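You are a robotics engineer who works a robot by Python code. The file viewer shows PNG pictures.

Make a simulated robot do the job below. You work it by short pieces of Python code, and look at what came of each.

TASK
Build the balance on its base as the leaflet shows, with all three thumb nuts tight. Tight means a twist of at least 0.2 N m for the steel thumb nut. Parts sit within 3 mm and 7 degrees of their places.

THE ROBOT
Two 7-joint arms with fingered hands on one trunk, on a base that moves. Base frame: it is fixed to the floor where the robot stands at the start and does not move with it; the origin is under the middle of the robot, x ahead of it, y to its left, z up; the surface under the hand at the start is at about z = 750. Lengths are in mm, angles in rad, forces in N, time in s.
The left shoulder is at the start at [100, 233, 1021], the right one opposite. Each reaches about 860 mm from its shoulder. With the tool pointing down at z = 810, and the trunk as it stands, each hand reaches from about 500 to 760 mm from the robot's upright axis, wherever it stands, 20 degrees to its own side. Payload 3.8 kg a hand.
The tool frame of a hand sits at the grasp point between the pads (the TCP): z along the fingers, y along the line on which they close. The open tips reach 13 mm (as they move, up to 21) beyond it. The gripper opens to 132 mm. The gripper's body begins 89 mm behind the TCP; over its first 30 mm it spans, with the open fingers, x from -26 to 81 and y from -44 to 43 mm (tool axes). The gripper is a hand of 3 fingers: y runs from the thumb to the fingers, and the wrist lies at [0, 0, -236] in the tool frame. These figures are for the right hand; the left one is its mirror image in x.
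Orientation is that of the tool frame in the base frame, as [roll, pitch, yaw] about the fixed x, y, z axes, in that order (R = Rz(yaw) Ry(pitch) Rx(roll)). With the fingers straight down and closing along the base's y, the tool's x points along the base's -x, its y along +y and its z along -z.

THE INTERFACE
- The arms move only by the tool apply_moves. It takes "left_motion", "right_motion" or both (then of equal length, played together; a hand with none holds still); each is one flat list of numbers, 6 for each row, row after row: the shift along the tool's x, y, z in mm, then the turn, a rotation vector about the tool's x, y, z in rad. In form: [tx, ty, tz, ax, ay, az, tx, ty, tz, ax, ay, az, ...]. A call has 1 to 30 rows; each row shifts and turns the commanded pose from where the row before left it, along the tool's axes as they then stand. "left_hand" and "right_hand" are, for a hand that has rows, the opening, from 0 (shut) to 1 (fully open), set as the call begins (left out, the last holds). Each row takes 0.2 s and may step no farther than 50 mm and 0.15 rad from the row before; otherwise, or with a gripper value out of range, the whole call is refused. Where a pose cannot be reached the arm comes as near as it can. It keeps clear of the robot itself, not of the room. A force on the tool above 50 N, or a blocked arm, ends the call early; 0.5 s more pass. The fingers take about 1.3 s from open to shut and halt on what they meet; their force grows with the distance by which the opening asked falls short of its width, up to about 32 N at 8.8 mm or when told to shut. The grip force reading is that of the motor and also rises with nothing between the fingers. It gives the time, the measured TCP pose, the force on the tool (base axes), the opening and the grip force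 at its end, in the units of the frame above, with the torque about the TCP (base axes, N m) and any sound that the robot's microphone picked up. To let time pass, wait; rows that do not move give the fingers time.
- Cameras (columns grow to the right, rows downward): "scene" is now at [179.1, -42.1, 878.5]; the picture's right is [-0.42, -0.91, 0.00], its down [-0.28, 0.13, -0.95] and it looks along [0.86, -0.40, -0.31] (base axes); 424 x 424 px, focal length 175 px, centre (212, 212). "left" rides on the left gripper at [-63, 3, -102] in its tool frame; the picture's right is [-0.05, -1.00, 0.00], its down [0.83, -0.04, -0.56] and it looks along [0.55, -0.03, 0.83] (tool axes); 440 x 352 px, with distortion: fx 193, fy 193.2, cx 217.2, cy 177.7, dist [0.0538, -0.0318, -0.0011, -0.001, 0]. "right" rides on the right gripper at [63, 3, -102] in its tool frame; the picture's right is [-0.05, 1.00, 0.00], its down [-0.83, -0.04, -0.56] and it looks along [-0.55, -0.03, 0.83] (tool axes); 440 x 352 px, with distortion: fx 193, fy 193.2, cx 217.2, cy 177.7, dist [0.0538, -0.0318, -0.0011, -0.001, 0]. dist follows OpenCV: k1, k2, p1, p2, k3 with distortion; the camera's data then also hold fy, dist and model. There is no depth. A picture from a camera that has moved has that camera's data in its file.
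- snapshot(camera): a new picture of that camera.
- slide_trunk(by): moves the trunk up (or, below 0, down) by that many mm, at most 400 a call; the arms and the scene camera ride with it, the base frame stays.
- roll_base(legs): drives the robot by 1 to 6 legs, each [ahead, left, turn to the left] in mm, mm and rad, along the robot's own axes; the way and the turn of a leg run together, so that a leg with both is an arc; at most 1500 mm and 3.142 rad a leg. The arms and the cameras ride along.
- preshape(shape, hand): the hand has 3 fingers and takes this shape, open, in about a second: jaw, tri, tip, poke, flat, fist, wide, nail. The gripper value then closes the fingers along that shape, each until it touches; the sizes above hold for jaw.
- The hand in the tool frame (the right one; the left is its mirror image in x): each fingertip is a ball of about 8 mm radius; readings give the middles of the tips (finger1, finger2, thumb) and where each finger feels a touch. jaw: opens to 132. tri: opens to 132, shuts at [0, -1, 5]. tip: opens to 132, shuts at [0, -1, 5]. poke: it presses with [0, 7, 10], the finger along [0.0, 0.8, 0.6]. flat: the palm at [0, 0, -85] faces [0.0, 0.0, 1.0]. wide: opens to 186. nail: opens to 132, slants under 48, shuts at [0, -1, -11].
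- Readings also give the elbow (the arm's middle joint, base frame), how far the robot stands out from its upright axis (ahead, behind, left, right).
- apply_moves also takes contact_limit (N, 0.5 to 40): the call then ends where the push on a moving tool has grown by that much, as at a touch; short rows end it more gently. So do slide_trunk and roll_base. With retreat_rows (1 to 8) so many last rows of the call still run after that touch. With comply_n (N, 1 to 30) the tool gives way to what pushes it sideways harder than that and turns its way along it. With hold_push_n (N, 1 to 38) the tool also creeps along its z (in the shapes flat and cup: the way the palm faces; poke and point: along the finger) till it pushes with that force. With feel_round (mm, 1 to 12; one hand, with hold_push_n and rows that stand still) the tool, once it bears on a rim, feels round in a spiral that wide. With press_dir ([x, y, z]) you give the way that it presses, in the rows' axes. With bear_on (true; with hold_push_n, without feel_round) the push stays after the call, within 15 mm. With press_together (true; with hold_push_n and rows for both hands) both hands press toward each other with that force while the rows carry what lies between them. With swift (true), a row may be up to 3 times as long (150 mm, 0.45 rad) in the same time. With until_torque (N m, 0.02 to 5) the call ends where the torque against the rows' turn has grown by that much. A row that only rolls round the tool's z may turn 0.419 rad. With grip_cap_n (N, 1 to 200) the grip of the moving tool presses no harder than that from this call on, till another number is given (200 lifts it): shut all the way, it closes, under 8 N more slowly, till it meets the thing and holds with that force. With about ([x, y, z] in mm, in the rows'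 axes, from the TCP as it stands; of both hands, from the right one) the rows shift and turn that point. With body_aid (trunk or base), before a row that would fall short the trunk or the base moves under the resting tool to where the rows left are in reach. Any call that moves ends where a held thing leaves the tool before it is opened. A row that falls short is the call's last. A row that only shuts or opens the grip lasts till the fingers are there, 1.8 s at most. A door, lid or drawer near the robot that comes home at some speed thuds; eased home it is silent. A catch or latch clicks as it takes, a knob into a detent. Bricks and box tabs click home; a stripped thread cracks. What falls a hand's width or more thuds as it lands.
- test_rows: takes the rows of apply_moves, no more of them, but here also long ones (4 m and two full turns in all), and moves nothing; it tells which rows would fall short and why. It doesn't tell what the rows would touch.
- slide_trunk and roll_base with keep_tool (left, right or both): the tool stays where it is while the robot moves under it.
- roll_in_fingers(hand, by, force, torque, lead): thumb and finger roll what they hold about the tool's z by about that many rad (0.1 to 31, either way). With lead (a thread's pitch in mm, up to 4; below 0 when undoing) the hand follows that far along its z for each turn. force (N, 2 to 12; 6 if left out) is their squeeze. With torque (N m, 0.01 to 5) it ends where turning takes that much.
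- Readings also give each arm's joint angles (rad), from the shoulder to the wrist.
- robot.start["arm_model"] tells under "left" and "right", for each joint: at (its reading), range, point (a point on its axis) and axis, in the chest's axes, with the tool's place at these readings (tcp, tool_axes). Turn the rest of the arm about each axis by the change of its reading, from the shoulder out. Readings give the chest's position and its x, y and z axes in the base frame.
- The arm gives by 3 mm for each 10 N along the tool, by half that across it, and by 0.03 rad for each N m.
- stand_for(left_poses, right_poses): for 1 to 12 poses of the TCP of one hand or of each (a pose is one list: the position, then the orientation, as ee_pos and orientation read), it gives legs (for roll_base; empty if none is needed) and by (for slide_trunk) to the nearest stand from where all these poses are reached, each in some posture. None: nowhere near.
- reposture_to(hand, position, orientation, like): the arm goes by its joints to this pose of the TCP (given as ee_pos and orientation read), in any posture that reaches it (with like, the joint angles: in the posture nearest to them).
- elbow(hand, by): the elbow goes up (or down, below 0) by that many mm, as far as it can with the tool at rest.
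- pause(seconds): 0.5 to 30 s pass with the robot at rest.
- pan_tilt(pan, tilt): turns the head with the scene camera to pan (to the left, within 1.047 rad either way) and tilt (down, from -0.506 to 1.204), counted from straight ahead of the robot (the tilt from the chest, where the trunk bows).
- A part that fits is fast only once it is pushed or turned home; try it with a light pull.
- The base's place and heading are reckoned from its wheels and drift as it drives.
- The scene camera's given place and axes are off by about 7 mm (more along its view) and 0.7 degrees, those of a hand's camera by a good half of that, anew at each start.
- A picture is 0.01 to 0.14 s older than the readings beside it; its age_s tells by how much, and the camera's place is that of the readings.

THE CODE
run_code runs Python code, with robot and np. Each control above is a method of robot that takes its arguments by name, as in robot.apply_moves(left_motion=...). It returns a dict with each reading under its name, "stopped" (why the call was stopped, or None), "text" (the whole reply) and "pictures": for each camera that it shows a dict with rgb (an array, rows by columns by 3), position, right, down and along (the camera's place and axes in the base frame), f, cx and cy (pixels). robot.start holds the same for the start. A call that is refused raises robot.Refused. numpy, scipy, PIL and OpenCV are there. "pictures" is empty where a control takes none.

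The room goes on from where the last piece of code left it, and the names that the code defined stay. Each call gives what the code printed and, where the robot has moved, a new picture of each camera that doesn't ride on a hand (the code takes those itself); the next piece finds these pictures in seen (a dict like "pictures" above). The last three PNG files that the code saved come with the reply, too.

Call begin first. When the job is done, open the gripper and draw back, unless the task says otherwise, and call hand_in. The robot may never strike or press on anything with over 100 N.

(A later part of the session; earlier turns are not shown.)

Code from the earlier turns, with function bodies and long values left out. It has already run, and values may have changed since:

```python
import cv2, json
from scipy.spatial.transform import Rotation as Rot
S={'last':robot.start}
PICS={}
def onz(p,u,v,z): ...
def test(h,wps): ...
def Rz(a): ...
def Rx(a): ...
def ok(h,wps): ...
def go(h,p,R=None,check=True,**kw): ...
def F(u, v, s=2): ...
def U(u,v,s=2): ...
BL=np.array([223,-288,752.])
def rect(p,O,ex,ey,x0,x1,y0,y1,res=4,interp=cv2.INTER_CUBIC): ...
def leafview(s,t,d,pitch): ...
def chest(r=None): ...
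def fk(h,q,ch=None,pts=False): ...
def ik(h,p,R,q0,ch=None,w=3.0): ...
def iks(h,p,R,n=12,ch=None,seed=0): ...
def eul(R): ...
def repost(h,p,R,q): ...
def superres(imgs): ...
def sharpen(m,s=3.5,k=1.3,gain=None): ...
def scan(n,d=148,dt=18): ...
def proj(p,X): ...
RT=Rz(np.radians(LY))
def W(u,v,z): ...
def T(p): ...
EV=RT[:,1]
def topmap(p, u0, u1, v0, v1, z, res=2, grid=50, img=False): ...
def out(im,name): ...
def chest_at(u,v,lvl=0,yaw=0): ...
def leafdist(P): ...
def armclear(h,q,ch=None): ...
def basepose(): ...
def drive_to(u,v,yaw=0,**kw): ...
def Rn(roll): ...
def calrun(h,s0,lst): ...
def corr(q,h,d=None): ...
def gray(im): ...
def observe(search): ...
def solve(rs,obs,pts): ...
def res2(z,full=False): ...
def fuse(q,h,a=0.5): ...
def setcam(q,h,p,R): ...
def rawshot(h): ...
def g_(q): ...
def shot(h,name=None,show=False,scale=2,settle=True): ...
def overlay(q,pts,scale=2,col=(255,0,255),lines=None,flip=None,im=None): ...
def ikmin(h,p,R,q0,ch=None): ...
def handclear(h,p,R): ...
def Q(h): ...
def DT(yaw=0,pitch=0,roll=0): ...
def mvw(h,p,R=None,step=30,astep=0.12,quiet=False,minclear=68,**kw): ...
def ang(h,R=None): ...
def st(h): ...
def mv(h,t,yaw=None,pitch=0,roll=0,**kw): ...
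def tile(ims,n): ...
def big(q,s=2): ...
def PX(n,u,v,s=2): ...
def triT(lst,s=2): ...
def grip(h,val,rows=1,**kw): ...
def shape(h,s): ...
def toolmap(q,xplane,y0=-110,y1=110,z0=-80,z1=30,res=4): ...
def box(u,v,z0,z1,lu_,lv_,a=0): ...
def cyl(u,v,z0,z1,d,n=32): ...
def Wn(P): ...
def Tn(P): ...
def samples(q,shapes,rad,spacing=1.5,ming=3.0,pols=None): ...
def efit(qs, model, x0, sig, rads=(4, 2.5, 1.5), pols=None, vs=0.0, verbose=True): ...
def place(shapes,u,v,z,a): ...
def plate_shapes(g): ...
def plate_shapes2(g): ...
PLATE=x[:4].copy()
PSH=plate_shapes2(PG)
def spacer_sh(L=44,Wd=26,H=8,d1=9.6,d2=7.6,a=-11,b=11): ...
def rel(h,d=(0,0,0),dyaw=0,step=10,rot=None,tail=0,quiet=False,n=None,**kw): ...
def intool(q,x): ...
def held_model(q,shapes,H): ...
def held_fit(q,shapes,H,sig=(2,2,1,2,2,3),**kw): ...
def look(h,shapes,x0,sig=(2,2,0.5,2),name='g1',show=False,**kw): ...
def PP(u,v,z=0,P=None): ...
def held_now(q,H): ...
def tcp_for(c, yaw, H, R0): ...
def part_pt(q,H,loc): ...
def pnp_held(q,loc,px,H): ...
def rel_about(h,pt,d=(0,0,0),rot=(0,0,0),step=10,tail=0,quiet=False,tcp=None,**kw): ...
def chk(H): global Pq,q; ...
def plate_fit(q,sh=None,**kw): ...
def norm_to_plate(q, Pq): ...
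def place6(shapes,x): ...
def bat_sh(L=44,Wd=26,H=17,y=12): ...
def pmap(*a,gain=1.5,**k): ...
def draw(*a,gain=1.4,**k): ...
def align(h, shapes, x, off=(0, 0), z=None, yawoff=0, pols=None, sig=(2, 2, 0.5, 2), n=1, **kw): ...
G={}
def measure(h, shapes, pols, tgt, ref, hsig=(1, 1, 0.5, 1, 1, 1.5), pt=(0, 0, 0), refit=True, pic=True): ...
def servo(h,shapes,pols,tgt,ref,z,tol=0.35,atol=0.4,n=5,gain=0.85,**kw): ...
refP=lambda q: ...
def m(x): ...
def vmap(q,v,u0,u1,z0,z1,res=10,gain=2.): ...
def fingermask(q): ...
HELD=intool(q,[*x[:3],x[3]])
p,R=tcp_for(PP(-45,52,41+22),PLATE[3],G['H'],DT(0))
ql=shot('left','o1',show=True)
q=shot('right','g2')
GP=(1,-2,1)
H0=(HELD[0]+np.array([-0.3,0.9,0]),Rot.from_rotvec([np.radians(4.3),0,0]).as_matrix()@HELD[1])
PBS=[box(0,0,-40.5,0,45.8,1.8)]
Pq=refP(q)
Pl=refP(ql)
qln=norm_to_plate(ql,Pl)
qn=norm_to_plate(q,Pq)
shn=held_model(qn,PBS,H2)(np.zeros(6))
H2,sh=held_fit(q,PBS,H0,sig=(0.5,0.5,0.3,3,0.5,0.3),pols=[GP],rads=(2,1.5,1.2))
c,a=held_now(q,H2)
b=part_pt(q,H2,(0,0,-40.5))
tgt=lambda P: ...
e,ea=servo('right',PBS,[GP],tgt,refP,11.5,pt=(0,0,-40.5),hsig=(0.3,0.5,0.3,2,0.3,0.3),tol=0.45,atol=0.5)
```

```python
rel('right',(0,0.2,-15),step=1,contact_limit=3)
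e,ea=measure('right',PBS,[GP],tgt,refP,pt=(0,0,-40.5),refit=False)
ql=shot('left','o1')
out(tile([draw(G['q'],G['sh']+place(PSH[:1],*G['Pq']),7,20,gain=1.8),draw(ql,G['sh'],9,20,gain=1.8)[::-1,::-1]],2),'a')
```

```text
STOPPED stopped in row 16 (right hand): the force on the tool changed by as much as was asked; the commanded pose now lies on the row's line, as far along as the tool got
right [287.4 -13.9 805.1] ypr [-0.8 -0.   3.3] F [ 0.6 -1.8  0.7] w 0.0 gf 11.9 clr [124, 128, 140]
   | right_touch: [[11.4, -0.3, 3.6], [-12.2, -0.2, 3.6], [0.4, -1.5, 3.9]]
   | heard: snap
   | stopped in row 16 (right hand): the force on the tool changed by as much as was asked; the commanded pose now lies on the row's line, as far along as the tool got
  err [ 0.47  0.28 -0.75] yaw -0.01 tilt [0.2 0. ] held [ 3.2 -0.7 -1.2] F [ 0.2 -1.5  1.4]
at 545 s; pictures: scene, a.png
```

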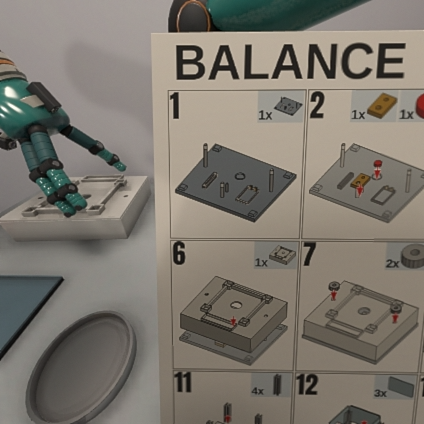

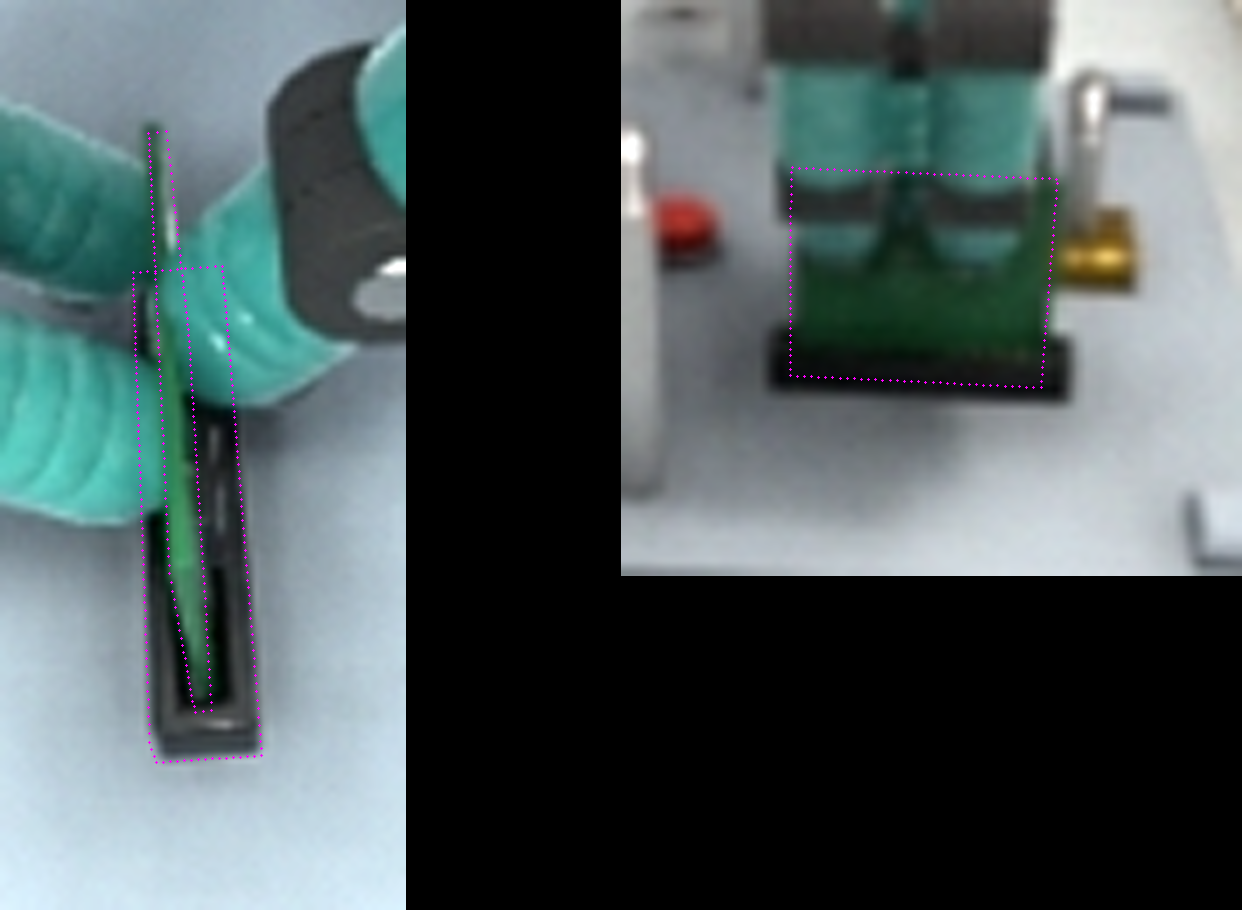

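```python
grip('right',16/132); rel('right',(0,0,80),step=12)
ql=shot('left','o1'); a1=draw(ql,G['sh'],5,30,gain=1.8)[::-1,::-1]
mv('left',(285,200,930),90,-25,quiet=True); mv('left',(280,230,950),0,quiet=True)
grip('right',0.6)
mv('right',(300,-500,900),0); mv('right',(200,-570,870),70,20); shot('right','c1',show=True)
mv('right',(215,-485,850),8); shot('right','c2',show=True)
out(a1,'a')
```

```text
right [286.3 -13.  885.4] ypr [-0.8 -0.   3.3] F [ 0.3  0.1 -0.2] w 17.5 gf 0.1 clr [163, 173, 139]
right [ 302.9 -498.7  898.7] ypr [-0.   0.4  0.3] F [ 0.3 -0.5 -0.4] w 77.1 gf 0.1 clr [250, 189, 172]
right [ 199.7 -570.3  871. ] ypr [70.1 19.6 -0.1] F [ 0.2  0.3 -1. ] w 77.1 gf 0.0 clr [290, 239, 189]
right [ 211.5 -484.6  850.5] ypr [ 7.7 -0.3 -0.1] F [-0.   0.5 -0.3] w 77.1 gf 0.1 clr [278, 119, 92]
at 567 s; pictures: scene, c1.png, c2.png, a.png
```

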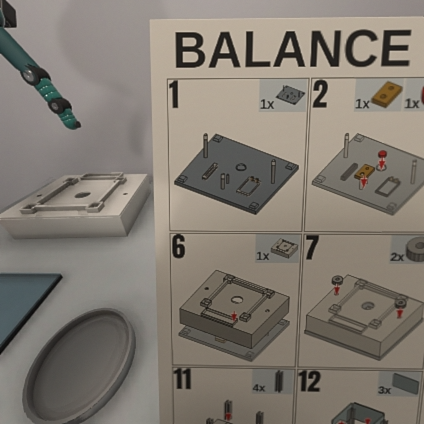

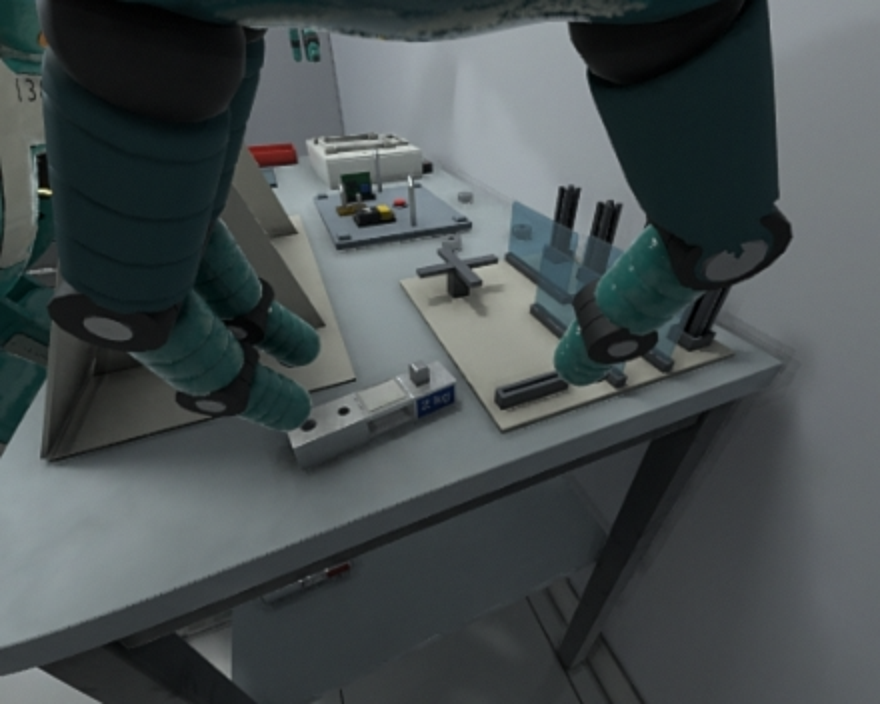

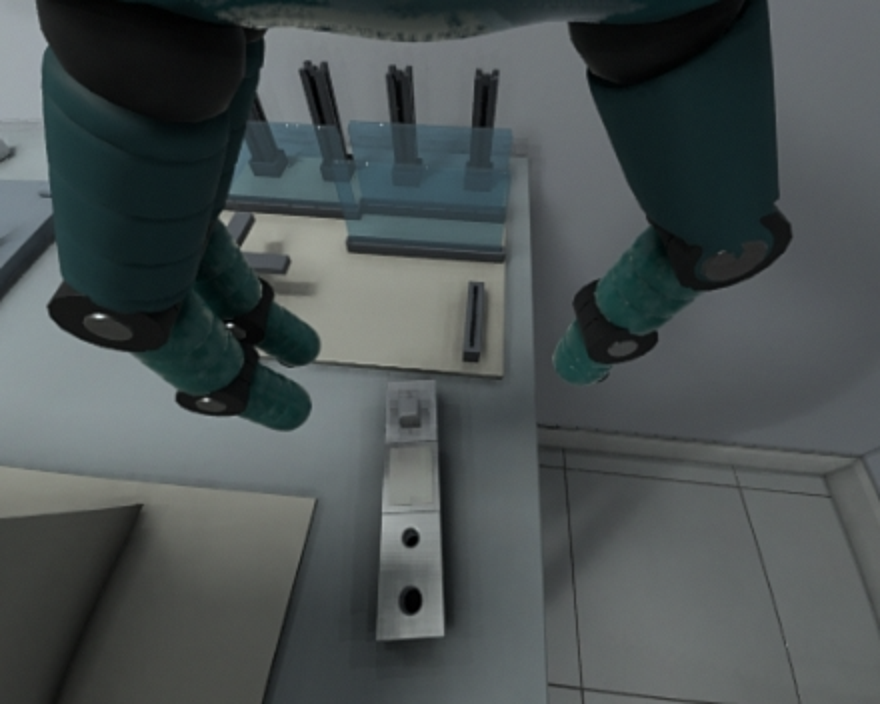

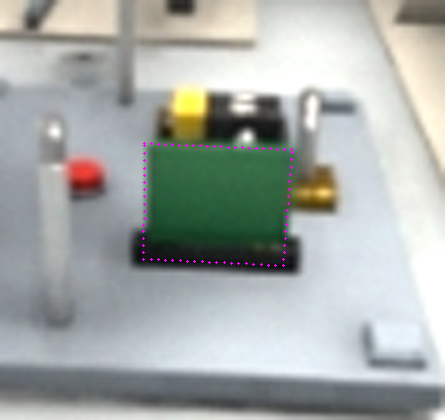

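```python
print(T(S['last']['chest position']),S['last']['trunk travel left (down, up)'],basepose())
def lc_sh(x0=-11,x1=99,Wd=26,H=22,d1=9.6,d2=7.6,pu=76,pw=10,ph=10):
    return [box((x0+x1)/2,0,-H,0,x1-x0,Wd),box((x0+x1)/2,0,-0.01,0,x1-x0,Wd),cyl(0,0,0,0,d1),cyl(22,0,0,0,d2),box(pu,0,0,ph,pw,pw)]
qs=[PICS[n] for n in('p2','p3','c1','c2')]
x=efit(qs,lambda x:place(lc_sh(*x[4:]),*x[:4]),[149.4,-480.4,773,8.2,-11,99,26,22,9.6,7.6,76,10,10],[2,2,2,2]+[2]*9,vs=0.4,rads=(3,2,1.5,1.2)); LC=x[:4].copy(); LG=x[4:].copy(); LS=lc_sh(*LG)
ims=[draw(q,[P+o for P in place(LS,*LC)],5,8,gain=1.6) for q,o in zip(qs,efit.off)]
out(tile(ims[1:],3),'a')
Rr=RT@Rz(np.radians(LC[3])); im=rect(PICS['c1'],W(*LC[:3])+RT@efit.off[2]-Rr[:,1]*13,Rr[:,0],np.array([0,0,1.]),-20,110,-30,15,8); im=np.clip(im*1.8,0,255).astype(np.uint8)
for u in range(-20,110,10):
    for z in range(-30,15,5): cv2.circle(im,((u+20)*8,(15-z)*8),2 if u==0 or z==0 else 1,(255,0,255),-1)
out(im,'b')
```

```text
[-153.191  -41.896 1123.7  ] [-421.0, 60.0] (np.float64(-176.93573248496105), np.float64(-45.130439506061784), np.float64(-0.08709158960677321))
fit [ 148.76 -480.18  772.61    7.63  -11.81   97.98   25.81   20.44    9.38    7.43   76.14    9.83   12.18] sd [0.2  0.19 0.32 0.04 0.08 0.17 0.06 0.25 0.1  0.11 0.15 0.14 0.37] n [525, 540, 274, 473] rms 0.17 [-0.1  0.2 -0.1  0.2 -0.1 -0.3  0.1 -0.1  0.  -0.2 -0.   0.4]
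at 567 s; pictures: b.png
```

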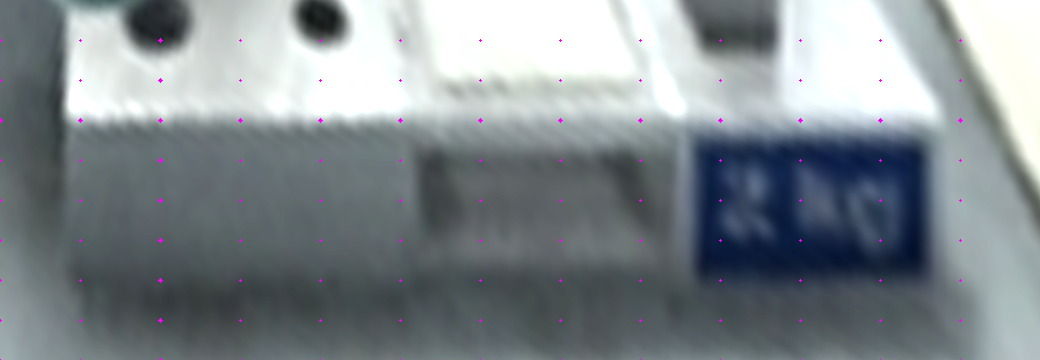

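```python
LS=lc_sh(-11.9,98,25.8,21.5,9.4,7.4,76,9.9,12)
print('leaflet corner',T(onz(*PX('c1',42,459),752)),T(onz(*PX('c2',316,497),752)))
# leaflet in the present frame
LV0=-10; BL=BL+EV*LV0
grip('right',38/132)
def LP(x,u,v=0,z=0): return x[:3]+Rz(np.radians(x[3]))@np.array([u,v,z],float)
g=LP(LC,16,1,-2.5)
mv('right',(g[0]+10,g[1]-3,830),LC[3],-8,minclear=66)
mv('right',(g[0],g[1],795),LC[3],-8,minclear=66,contact_limit=4)
q,x,t=look('right',LS,LC,show=True); print(T(S['last']['right_elbow']))
```

```text
leaflet corner [  -8.943 -419.539  752.   ] [ 187.436 -425.363  752.   ]
right [ 175.4 -479.8  829. ] ypr [ 7.8 -8.1 -0. ] F [-0.7 -0.4  0.9] w 37.7 gf 0.0 clr [272, 93, 70]
right [ 164.9 -478.   795.2] ypr [ 7.6 -8.1  0. ] F [ 0.1 -0.5 -0.3] w 37.7 gf 0.0 clr [265, 69, 63]
fit [ 149.73 -480.82  772.77    7.6 ] sd [0.07 0.04 0.15 0.05] n [473] rms 0.17 
  tcp [ 166.2 -477.6  795.1] part-tcp [-16.43  -3.22 -22.34] yaw [ 7.58 -8.12  0.05]
[ -16.585 -576.211 1206.5  ]
at 573 s; pictures: scene, g1.png
```

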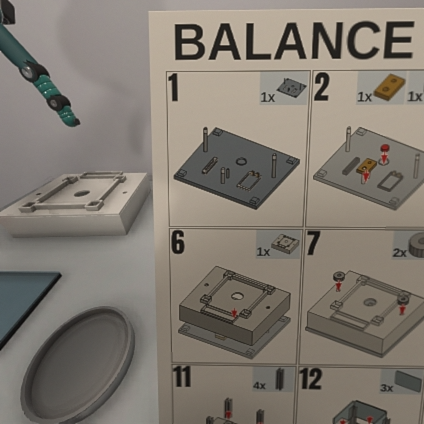

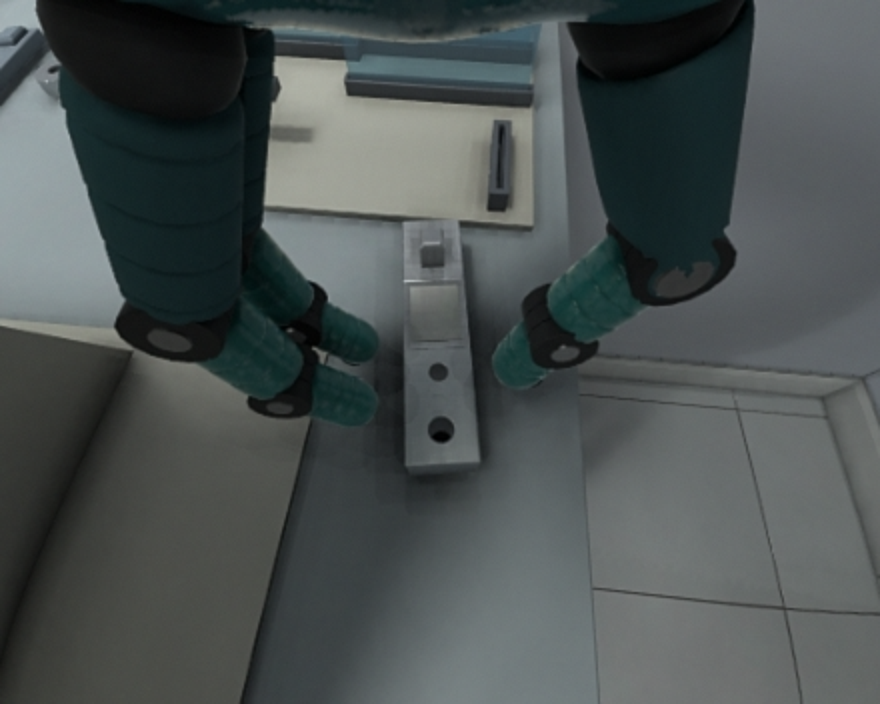

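```python
g=LP(x,16,1,-3.5); rel('right',g-t,step=5,contact_limit=4)
r=grip('right',0,grip_cap_n=7.5); r=grip('right',0,rows=3,grip_cap_n=26); st('right'); print(r['right_fingertips'])
q,x,t=look('right',LS,x); HELD=intool(q,x); print(HELD[0])
rel('right',(0,0,12),step=4,tail=3)
q=shot('right','g2'); H2,sh=held_fit(q,LS,HELD,sig=(1,1,1,2,3,2)); out(draw(q,sh,4),'a'); st('right'); print(held_now(q,H2))
```

```text
right [ 166.  -478.5  768.5] ypr [ 7.6 -8.1  0. ] F [-0.5  0.5 -0.2] w 37.7 gf 0.1 clr [254, 63, 67]
right [ 165.8 -478.7  768. ] ypr [ 7.6 -8.1  0. ] F [-0.2 -0.3 -0.2] w 22.2 gf 26.2 clr [254, 63, 67]
   | right_touch: [[11.9, 12.9, 5.6], [-11.9, 12.9, 5.2], [-0.5, -12.8, 3.0]]
[[11.8, 19.1, 4.9], [-12.0, 19.6, 5.4], [0.2, -18.1, 3.2]]
fit [ 149.55 -479.86  773.09    7.6 ] sd [0.06 0.04 0.13 0.04] n [462] rms 0.17 
  tcp [ 165.8 -478.2  769. ] part-tcp [-16.3   -1.63   4.13] yaw [ 7.54 -8.13  0.02]
[16.792  0.527 -1.771]
right [ 164.3 -480.   780.5] ypr [ 7.6 -8.2  0. ] F [-0.2 -0.1 -1.3] w 22.1 gf 26.0 clr [259, 66, 65]
   | right_touch: [[10.9, 13.1, 4.8], [-11.6, 13.1, 4.8], [-0.2, -12.8, 4.3]]
fit [-0.11 -0.01 -0.52  1.36  1.72  0.09] sd [0.08 0.04 0.2  0.39 0.11 0.08] n [447] rms 0.16 
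right [ 164.2 -480.1  780.4] ypr [ 7.6 -8.2  0. ] F [ 0.2 -0.1 -1.4] w 22.1 gf 25.8 clr [259, 66, 65]
   | right_touch: [[11.1, 14.2, 5.3], [-11.7, 13.4, 5.1], [0.1, -13.6, 3.8]]
(array([ 147.174, -481.352,  785.474]), array([-1.332,  1.782,  7.721]))
at 579 s; pictures: scene, a.png
```

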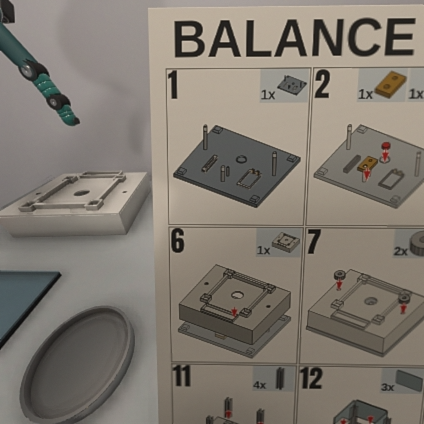

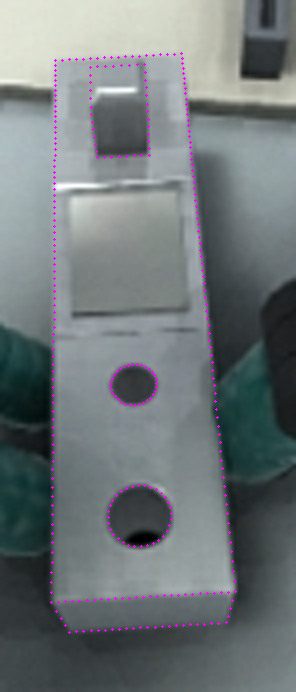

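```python
print(T(S['last']['chest position']))
G['H']=H2
rel('right',(30,-5,95),step=15,quiet=True)
def tcp_for6(c,yaw,H):
    R=RT@Rz(np.radians(yaw))@H[1].T; return W(*c)-R@H[0],R
p,R=tcp_for6((255,-470,885),PLATE[3],G['H']); mvw('right',p,R,step=20,minclear=60)
p,R=tcp_for6(PP(-76,0,115),PLATE[3],G['H']); mvw('right',p,R,step=30)
p,R=tcp_for6(PP(-76,0,40.3+21.5+12),PLATE[3],G['H']); mvw('right',p,R,step=10)
q=shot('right','g2'); H2,sh=held_fit(q,LS,G['H'],sig=(1,1,1,2,3,2)); G['H']=H2; print(held_now(q,H2)); Pq=refP(q); print(part_pt(q,H2,(0,0,-21.5))-PP(-76,0,40.3,Pq))
out(draw(q,sh+place(PSH,*Pq),3),'a'); print(T(S['last']['chest position']))
```

```text
[-152.129  -41.209 1121.   ]
right [ 272.8 -469.5  882.9] ypr [-0.5 -6.4  1.2] F [-0.  -0.6 -1.2] w 22.1 gf 26.0 clr [253, 173, 144]
   | right_touch: [[11.1, 13.2, 4.8], [-11.0, 12.5, 5.1], [0.3, -12.8, 4.1]]
right [268.8 -67.3 878. ] ypr [-0.9 -6.4  1.6] F [-0.1  0.3 -0.6] w 22.1 gf 25.9 clr [204, 179, 134]
   | right_touch: [[12.0, 12.7, 4.4], [-12.0, 12.5, 4.5], [0.8, -13.9, 4.2]]
right [269.3 -67.2 833.7] ypr [-0.9 -6.4  1.3] F [-0.1  0.2 -1.6] w 22.1 gf 26.1 clr [188, 156, 139]
   | right_touch: [[12.3, 12.7, 4.9], [-11.7, 13.3, 4.9], [-0.8, -12.6, 4.1]]
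fit [-0.08 -0.22 -0.26 -1.    0.51  0.09] sd [0.09 0.07 0.23 0.55 0.14 0.1 ] n [445] rms 0.19 
(array([252.862, -66.279, 838.423]), array([ 0.922,  0.518, -0.878]))
[ 0.578  0.096 11.384]
[-157.829  -41.131 1131.9  ]
at 587 s; pictures: scene, a.png
```

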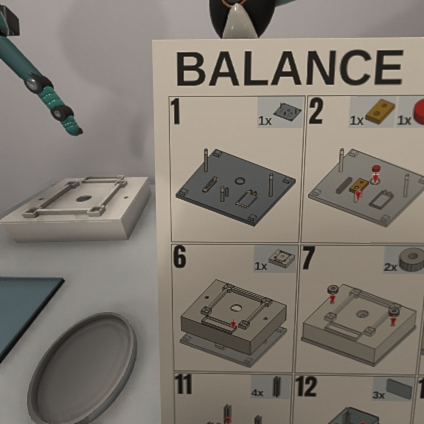

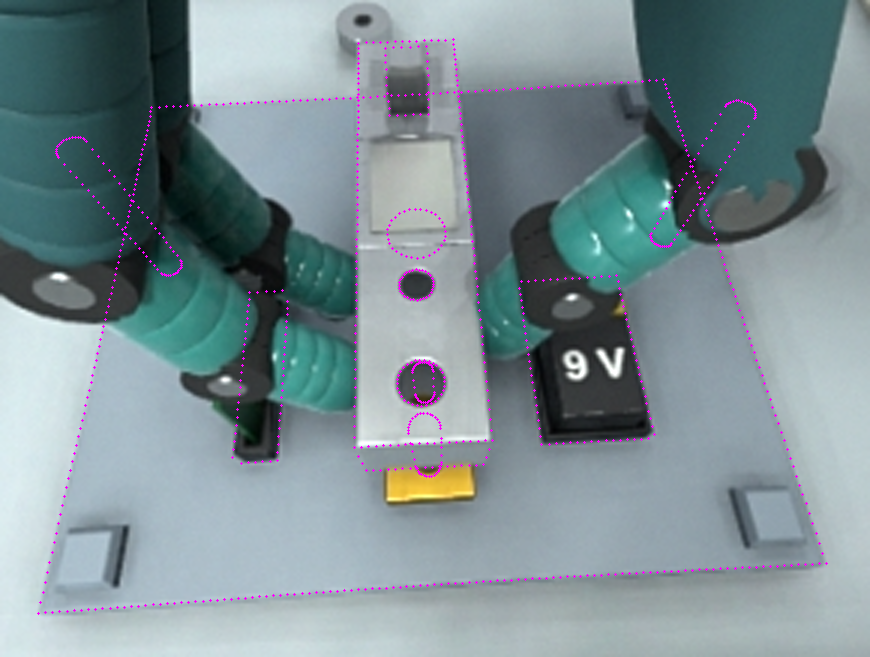

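```python
PSH_ALL=PSH; PSH=[PSH_ALL[i] for i in (0,1,2,3,7)]
tgt=lambda P:(PP(-76,0,40.3,P),P[3])
kw=dict(pt=(0,0,-21.5),hsig=(0.5,0.5,0.5,0.7,1,0.5))
e,ea=servo('right',LS,None,tgt,refP,2.5,tol=0.45,n=4,**kw)
for it in range(4):
    rel('right',(-e[0]*0.5,-e[1]*0.5,-9),step=1,contact_limit=3)
    e,ea=measure('right',LS,None,tgt,refP,**kw)
    if e[2]<-4: break
    rel('right',(-e[0]*0.5,-e[1]*0.5,0.8),tail=1,quiet=True)
out(draw(G['q'],G['sh'],4,30),'a')
```

```text
err [ 0.65  0.07 11.64] yaw -0.28 tilt [1.  0.6] held [16.6  0.3 -2.6] F [ 0.1  0.1 -1.5]
  err [-0.4   0.66  2.75] yaw 0.13 tilt [0.7 0.6] held [16.6  0.3 -2.6] F [-0.4  0.1 -1.5]
  err [ 0.62 -0.36  2.37] yaw 0.12 tilt [0.7 0.6] held [16.6  0.3 -2.7] F [-0.1  0.3 -1.2]
  err [-0.27 -0.42  3.01] yaw 0.11 tilt [0.8 0.6] held [16.6  0.4 -2.6] F [-0.  -0.2 -1.4]
right [268.6 -66.7 816.3] ypr [-0.2 -6.5  1.2] F [-0.1  0.1 -0.3] w 22.1 gf 26.0 clr [178, 147, 141]
   | right_touch: [[12.1, 13.3, 6.2], [-11.9, 13.0, 3.4], [-0.1, -12.7, 4.0]]
  err [ 0.29 -0.16 -7.15] yaw -0.13 tilt [0.7 0.4] held [16.6  0.2 -2.6] F [-0.  -0.2 -1.3]
at 595 s; pictures: scene, a.png
```

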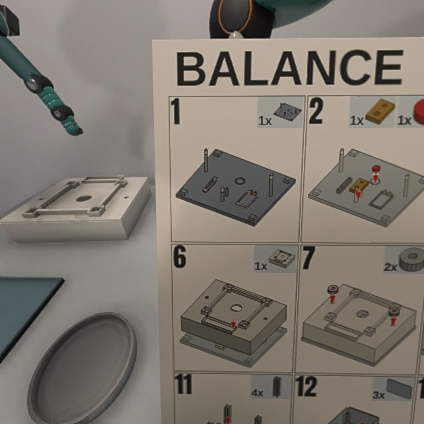

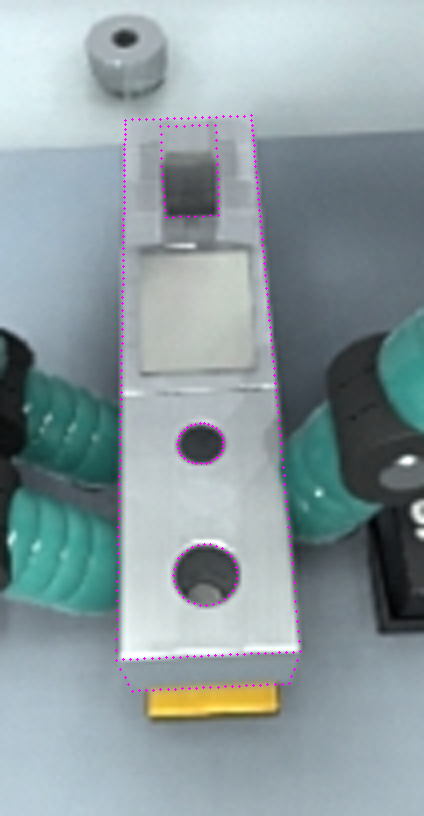

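```python
rel('right',(-0.1,0.1,-29),step=2,contact_limit=3.5)
e,ea=measure('right',LS,None,tgt,refP,**kw)
out(draw(G['q'],G['sh'],4,50),'a')
```

```text
STOPPED stopped in row 15 (right hand): the force on the tool changed by as much as was asked; the commanded pose now lies on the row's line, as far along as the tool got
right [267.6 -66.  791.7] ypr [-0.2 -6.4  1.2] F [-1.1  0.1  0.3] w 22.1 gf 26.3 clr [166, 138, 145]
   | right_touch: [[11.8, 13.4, 5.6], [-11.6, 12.6, 3.6], [-0.1, -12.7, 3.7]]
   | stopped in row 15 (right hand): the force on the tool changed by as much as was asked; the commanded pose now lies on the row's line, as far along as the tool got
  err [ -0.27   1.28 -32.03] yaw -0.24 tilt [1.  0.1] held [16.7  0.2 -2.7] F [ 0.2 -0.3  0.8]
at 599 s; pictures: scene, a.png
```

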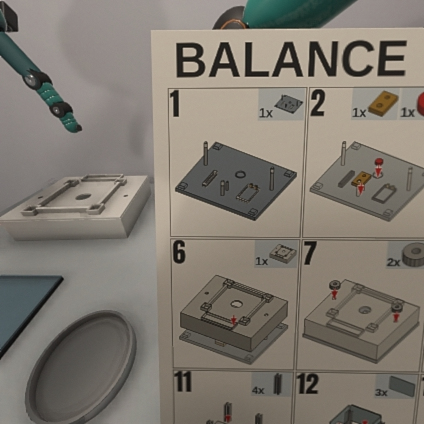

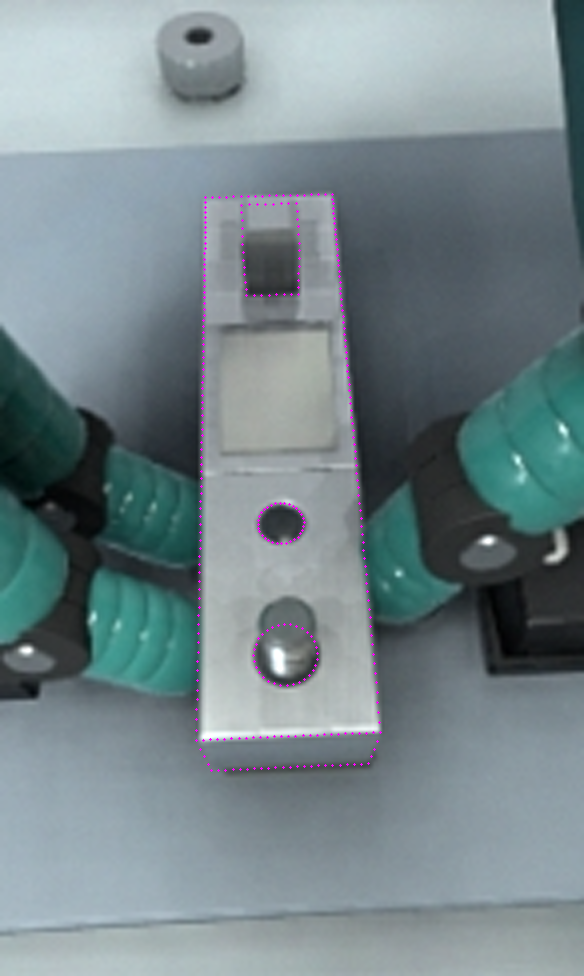

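```python
grip('right',32/132); st('right'); rel('right',(0,0,75),step=12)
q=shot('right','g2'); Pq=refP(q); x=efit([q],lambda x:place6(LS,x),[*PP(-76,0,29.5,Pq),Pq[3],0,0],[2,2,1,2,2,3]); print(x[:3]-PP(-76,0,29.5,Pq))
mv('right',(356,-221,880),0)
shape('right','tip'); grip('right',36/132)
print(test('right',[(W(356.3,-221,765),DT(0))]))
mv('right',(356.3,-221.2,810),0)
NS=[cyl(0,0,-13.5,0,25.7),cyl(0,0,0,0,25.5),cyl(0,0,0,0,8.4)]; NP=[None,None,(1,1,1)]
q,x,t=look('right',NS,[356.3,-221.2,765,0],sig=(2,2,0.3,.01),pols=NP,show=True); out(draw(q,place(NS,*x),8),'a')
```

```text
right [267.6 -66.  791.4] ypr [-0.1 -6.4  1.5] F [-0.1  0.   0.5] w 30.7 gf 0.0 clr [166, 138, 145]
right [268.1 -66.2 864.8] ypr [-0.1 -6.4  1.5] F [-0.4  0.4 -0.6] w 31.0 gf 0.0 clr [197, 172, 136]
fit [252.09 -65.75 795.35  -0.61  -0.69   0.82] sd [0.13 0.07 0.54 0.08 0.9  0.28] n [388] rms 0.19 
[-0.251  0.613 -0.002]
right [ 354.9 -221.9  880.8] ypr [-0.3  0.1 -0.3] F [ 1.5 -0.1  0.4] w 31.1 gf 0.0 clr [206, 199, 207]
every row is in reach
right fingertips at the last pose, as now bent (base frame): [[509.0, -562.0, 760.0], [532.0, -569.0, 760.0], [507.0, -616.0, 761.0]]
right [ 356.7 -219.8  809.1] ypr [ 0.3 -0.1  0.1] F [ 0.1 -0.4  0.8] w 35.9 gf 0.1 clr [175, 163, 211]
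fit [ 356.22 -221.5   764.82    0.  ] sd [0.12 0.07 0.23 0.01] n [151] rms 0.22 
  tcp [ 356.7 -220.6  808.6] part-tcp [ -0.45  -0.88 -43.81] yaw [ 0.24 -0.19  0.13]
at 609 s; pictures: scene, g1.png, a.png
```

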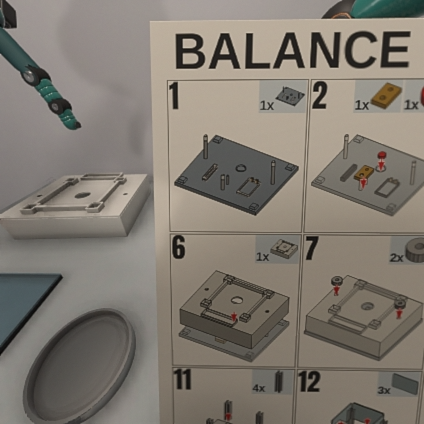

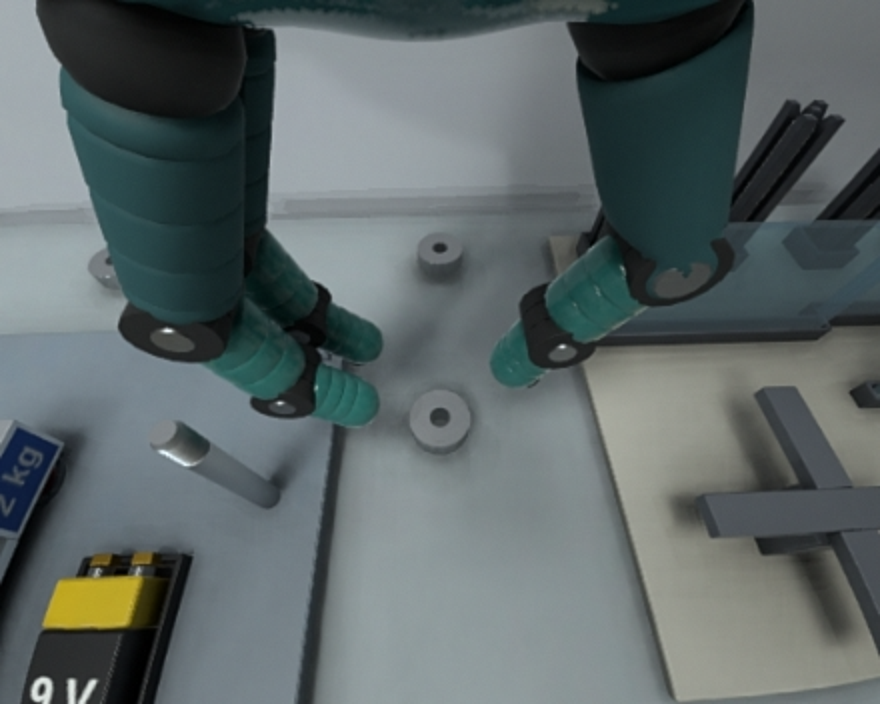

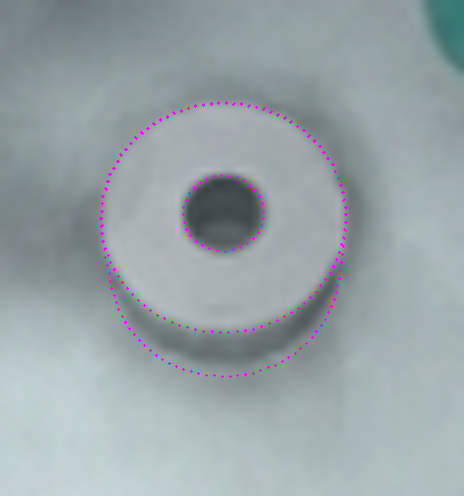

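```python
rel('right',(0,0,50),step=20,quiet=True); mv('right',(356,-221,860),-80); mv('right',(356,-221,790),-80,contact_limit=4)
NS=[cyl(0,0,-10,0,25.7),cyl(0,0,0,0,25.5),cyl(0,0,0,0,8.4)]
q,x,t=look('right',NS,x,sig=(2,2,0.3,.01),pols=NP)
yd=np.array([np.sin(np.radians(80)),np.cos(np.radians(80)),0]); g=x[:3]-0.8*yd
rel('right',(g[0]-t[0],g[1]-t[1],x[2]+0.3-t[2]),step=4,contact_limit=3)
q,x,t=look('right',NS,x,sig=(2,2,0.3,.01),pols=NP); a1=draw(q,place(NS,*x),6,30)
r=grip('right',0,grip_cap_n=6); r=grip('right',0,rows=2,grip_cap_n=10); st('right'); print(r['right_fingertips'])
q,x,t=look('right',NS,x,sig=(2,2,0.3,.01),pols=NP); HELD=intool(q,x); print(HELD[0])
rel('right',(0,0,15),step=4,tail=2)
q=shot('right','g2'); H2,sh=held_fit(q,NS,HELD,sig=(1,1,1,3,3,.01),pols=NP); out(tile([a1,draw(q,sh,6,30)],2),'a'); print(held_now(q,H2))
```

```text
right [ 356.9 -221.3  859.9] ypr [-80.4   0.1  -0.1] F [ 0.6  0.1 -0.7] w 35.9 gf 0.1 clr [212, 197, 209]
right [ 356.  -222.3  789.3] ypr [-79.8  -0.1   0. ] F [-0.8  0.5  0.3] w 35.9 gf 0.0 clr [183, 161, 207]
fit [ 356.71 -221.38  764.71    0.  ] sd [0.07 0.14 0.23 0.01] n [163] rms 0.18 
  tcp [ 355.8 -222.1  790.2] part-tcp [  0.95   0.69 -25.48] yaw [-79.8   -0.03   0.1 ]
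right [ 356.2 -219.5  763.7] ypr [-79.8  -0.1   0. ] F [ 0.4 -0.2  0.2] w 35.9 gf 0.0 clr [171, 149, 206]
   | right_touch: [-, [-11.0, 25.3, 15.3], -]
fit [ 356.88 -220.79  764.53    0.  ] sd [0.07 0.16 0.22 0.01] n [178] rms 0.18 
  tcp [ 355.8 -220.2  763.6] part-tcp [ 1.09 -0.59  0.97] yaw [-79.83  -0.06   0.08]
right [ 356.2 -219.4  763.7] ypr [-79.9   0.1   0. ] F [-0.2  0.2 -0. ] w 18.5 gf 8.3 clr [171, 149, 206]
   | right_touch: [[7.9, 9.9, 5.1], [-8.9, 11.0, 5.3], [-0.4, -11.8, 4.2]]
[[12.4, 14.8, 4.8], [-12.2, 16.1, 4.7], [-0.5, -17.6, 4.2]]
fit [ 356.89 -220.92  764.48    0.  ] sd [0.1  0.18 0.24 0.01] n [96] rms 0.18 
  tcp [ 355.9 -220.2  763.6] part-tcp [ 1.   -0.7   0.93] yaw [-79.86  -0.01   0.08]
[-0.864  0.859 -0.925]
right [ 355.1 -219.9  778.2] ypr [-80.   -0.    0.1] F [-0.3 -0.4 -0.5] w 18.5 gf 7.6 clr [178, 155, 205]
   | right_touch: [[8.3, 9.8, 5.0], [-8.7, 10.8, 4.6], [0.0, -12.2, 4.1]]
fit [-0.41  0.01  0.27  0.73  0.72 -0.  ] sd [0.29 0.11 0.52 1.44 0.87 0.01] n [86] rms 0.15 
(array([ 356.465, -220.912,  778.831]), array([ 0.595,  0.831, -0.087]))
at 623 s; pictures: scene, a.png
```

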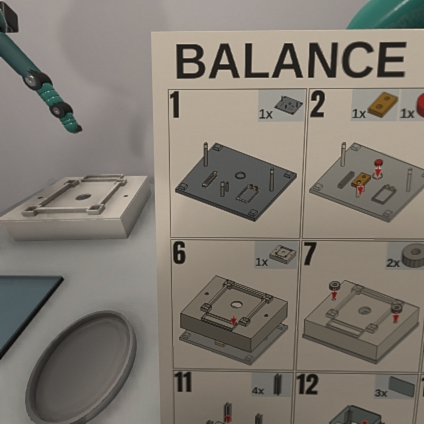

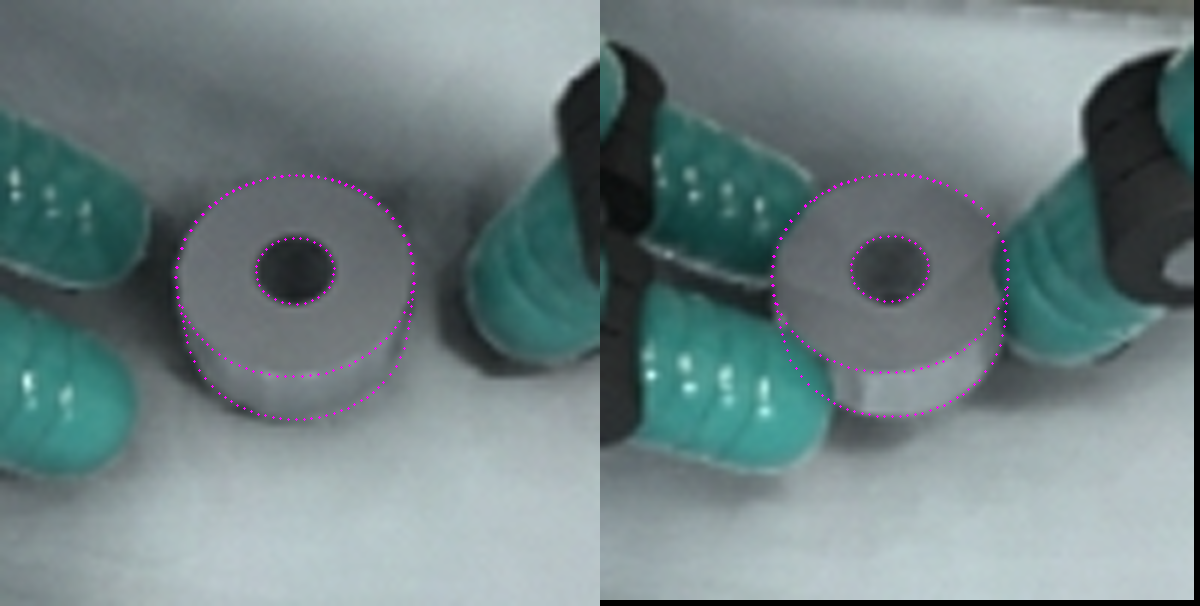

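```python
G['H']=H2
rel('right',(0,0,90),step=18,quiet=True)
R=DT(0); mvw('right',W(*PP(-76,0,105))-R@H2[0],R,step=25)
mvw('right',W(*PP(-76,0,40.3+13.5+8))-R@H2[0],R,step=10)
mv('left',(230,200,930),80,-25,quiet=True); mv('left',(200,110,820),90,-40)
ql=shot('left','o1',show=True); q=shot('right','g2')
sh=held_model(q,NS,G['H'])(np.zeros(6))
out(tile([draw(q,sh,7,30,gain=1.5),draw(ql,sh,10,25,gain=1.8)[::-1,::-1]],2),'a')
```

```text
right [250.5 -66.  868.3] ypr [ 0.1  0.1 -0.1] F [ 0.3 -0.3  0.2] w 18.5 gf 8.0 clr [214, 139, 101]
   | right_touch: [[8.1, 9.7, 4.5], [-8.9, 11.2, 5.3], [0.6, -12.2, 3.7]]
right [253.  -68.3 827.7] ypr [0.1 0.1 0.3] F [ 0.3  0.3 -0.5] w 18.5 gf 7.9 clr [195, 118, 104]
   | right_touch: [[8.3, 10.2, 5.2], [-8.7, 11.2, 4.5], [-0.2, -12.3, 4.7]]
left [201.4 112.4 819.2] ypr [ 90.  -39.9   0.1] F [ 0.6 -0.2  0.5] w 131.7 gf 0.1 clr [357, 279, 209]
   | right_touch: [[8.3, 9.8, 4.7], [-9.3, 11.1, 4.8], [0.0, -11.4, 4.0]]
at 636 s; pictures: scene, o1.png, a.png
```

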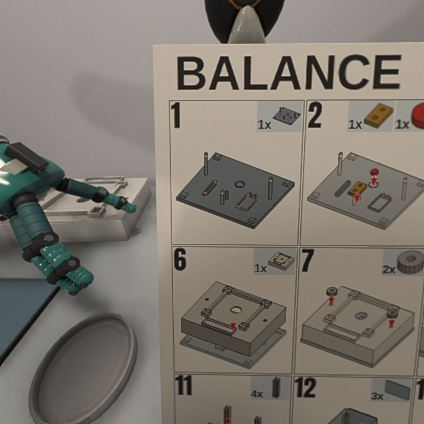

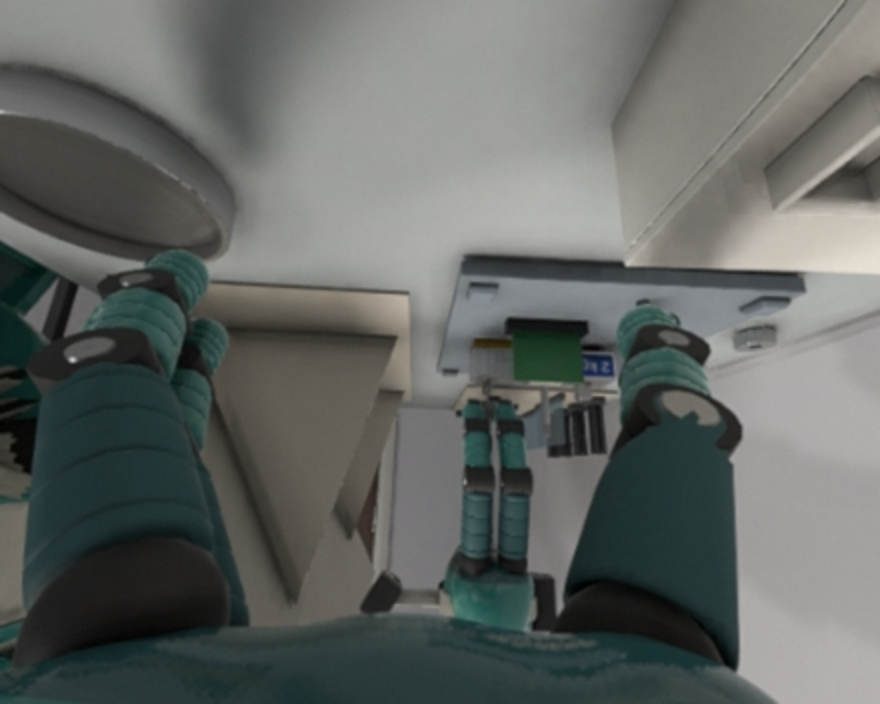

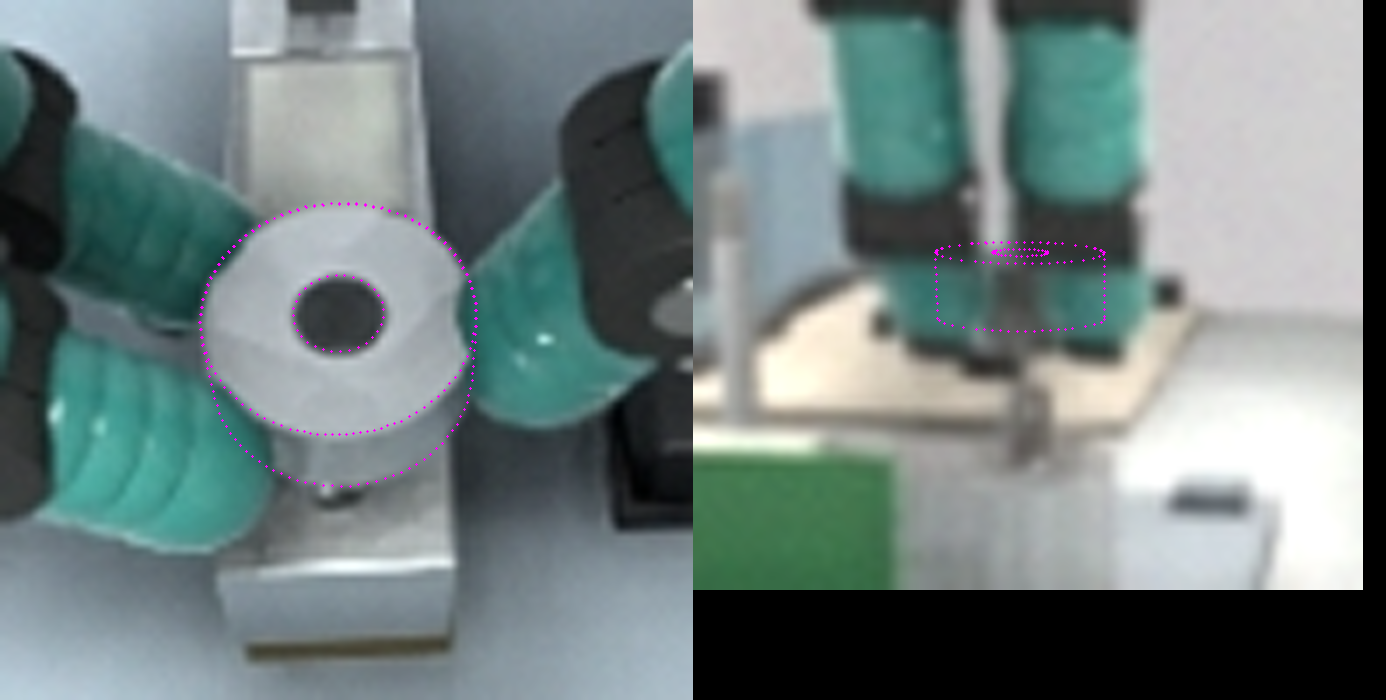

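```python
kw=dict(pt=(0,0,-13.5),hsig=(0.5,0.5,0.4,1,1,0.01))
def tgtN(P): return PP(-76,0,40.3,P),held_now(G['q'],G['Hn'])[1][2]
e,ea=servo('right',NS,NP,tgtN,refP,2.5,tol=0.45,n=5,**kw)
rel('right',(-e[0]*0.4,-e[1]*0.4,-10),step=1,contact_limit=3)
e,ea=measure('right',NS,NP,tgtN,refP,**kw)
ql=shot('left','o1')
out(tile([draw(G['q'],G['sh'],7,30,gain=1.5),draw(ql,G['sh'],10,25,gain=1.8)[::-1,::-1]],2),'a')
```

```text
err [ 0.9  -1.01  7.27] yaw 0.00 tilt [0.5 0.6] held [-1.   0.8 -0.5] F [-0.5 -0.1 -0.5]
  err [0.05 0.15 2.13] yaw 0.00 tilt [0.3 0.6] held [-1.1  0.8 -0.5] F [-0.2  0.3 -0.6]
STOPPED stopped in row 10 (right hand): the force on the tool changed by as much as was asked; the commanded pose now lies on the row's line, as far along as the tool got
right [251.9 -66.9 813.8] ypr [0.1 0.1 0.3] F [ 1.   0.1 -0.1] w 17.5 gf 10.1 clr [189, 110, 102]
   | right_touch: [[8.3, 10.6, 4.4], [-8.2, 11.1, 5.1], [0.5, -12.0, 3.7]]
   | stopped in row 10 (right hand): the force on the tool changed by as much as was asked; the commanded pose now lies on the row's line, as far along as the tool got
  err [ 0.8   0.09 -5.37] yaw 0.00 tilt [0.6 0.5] held [-1.3  0.9 -0.5] F [ 2.4  0.2 -0.9]
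at 641 s; pictures: scene, a.png
```

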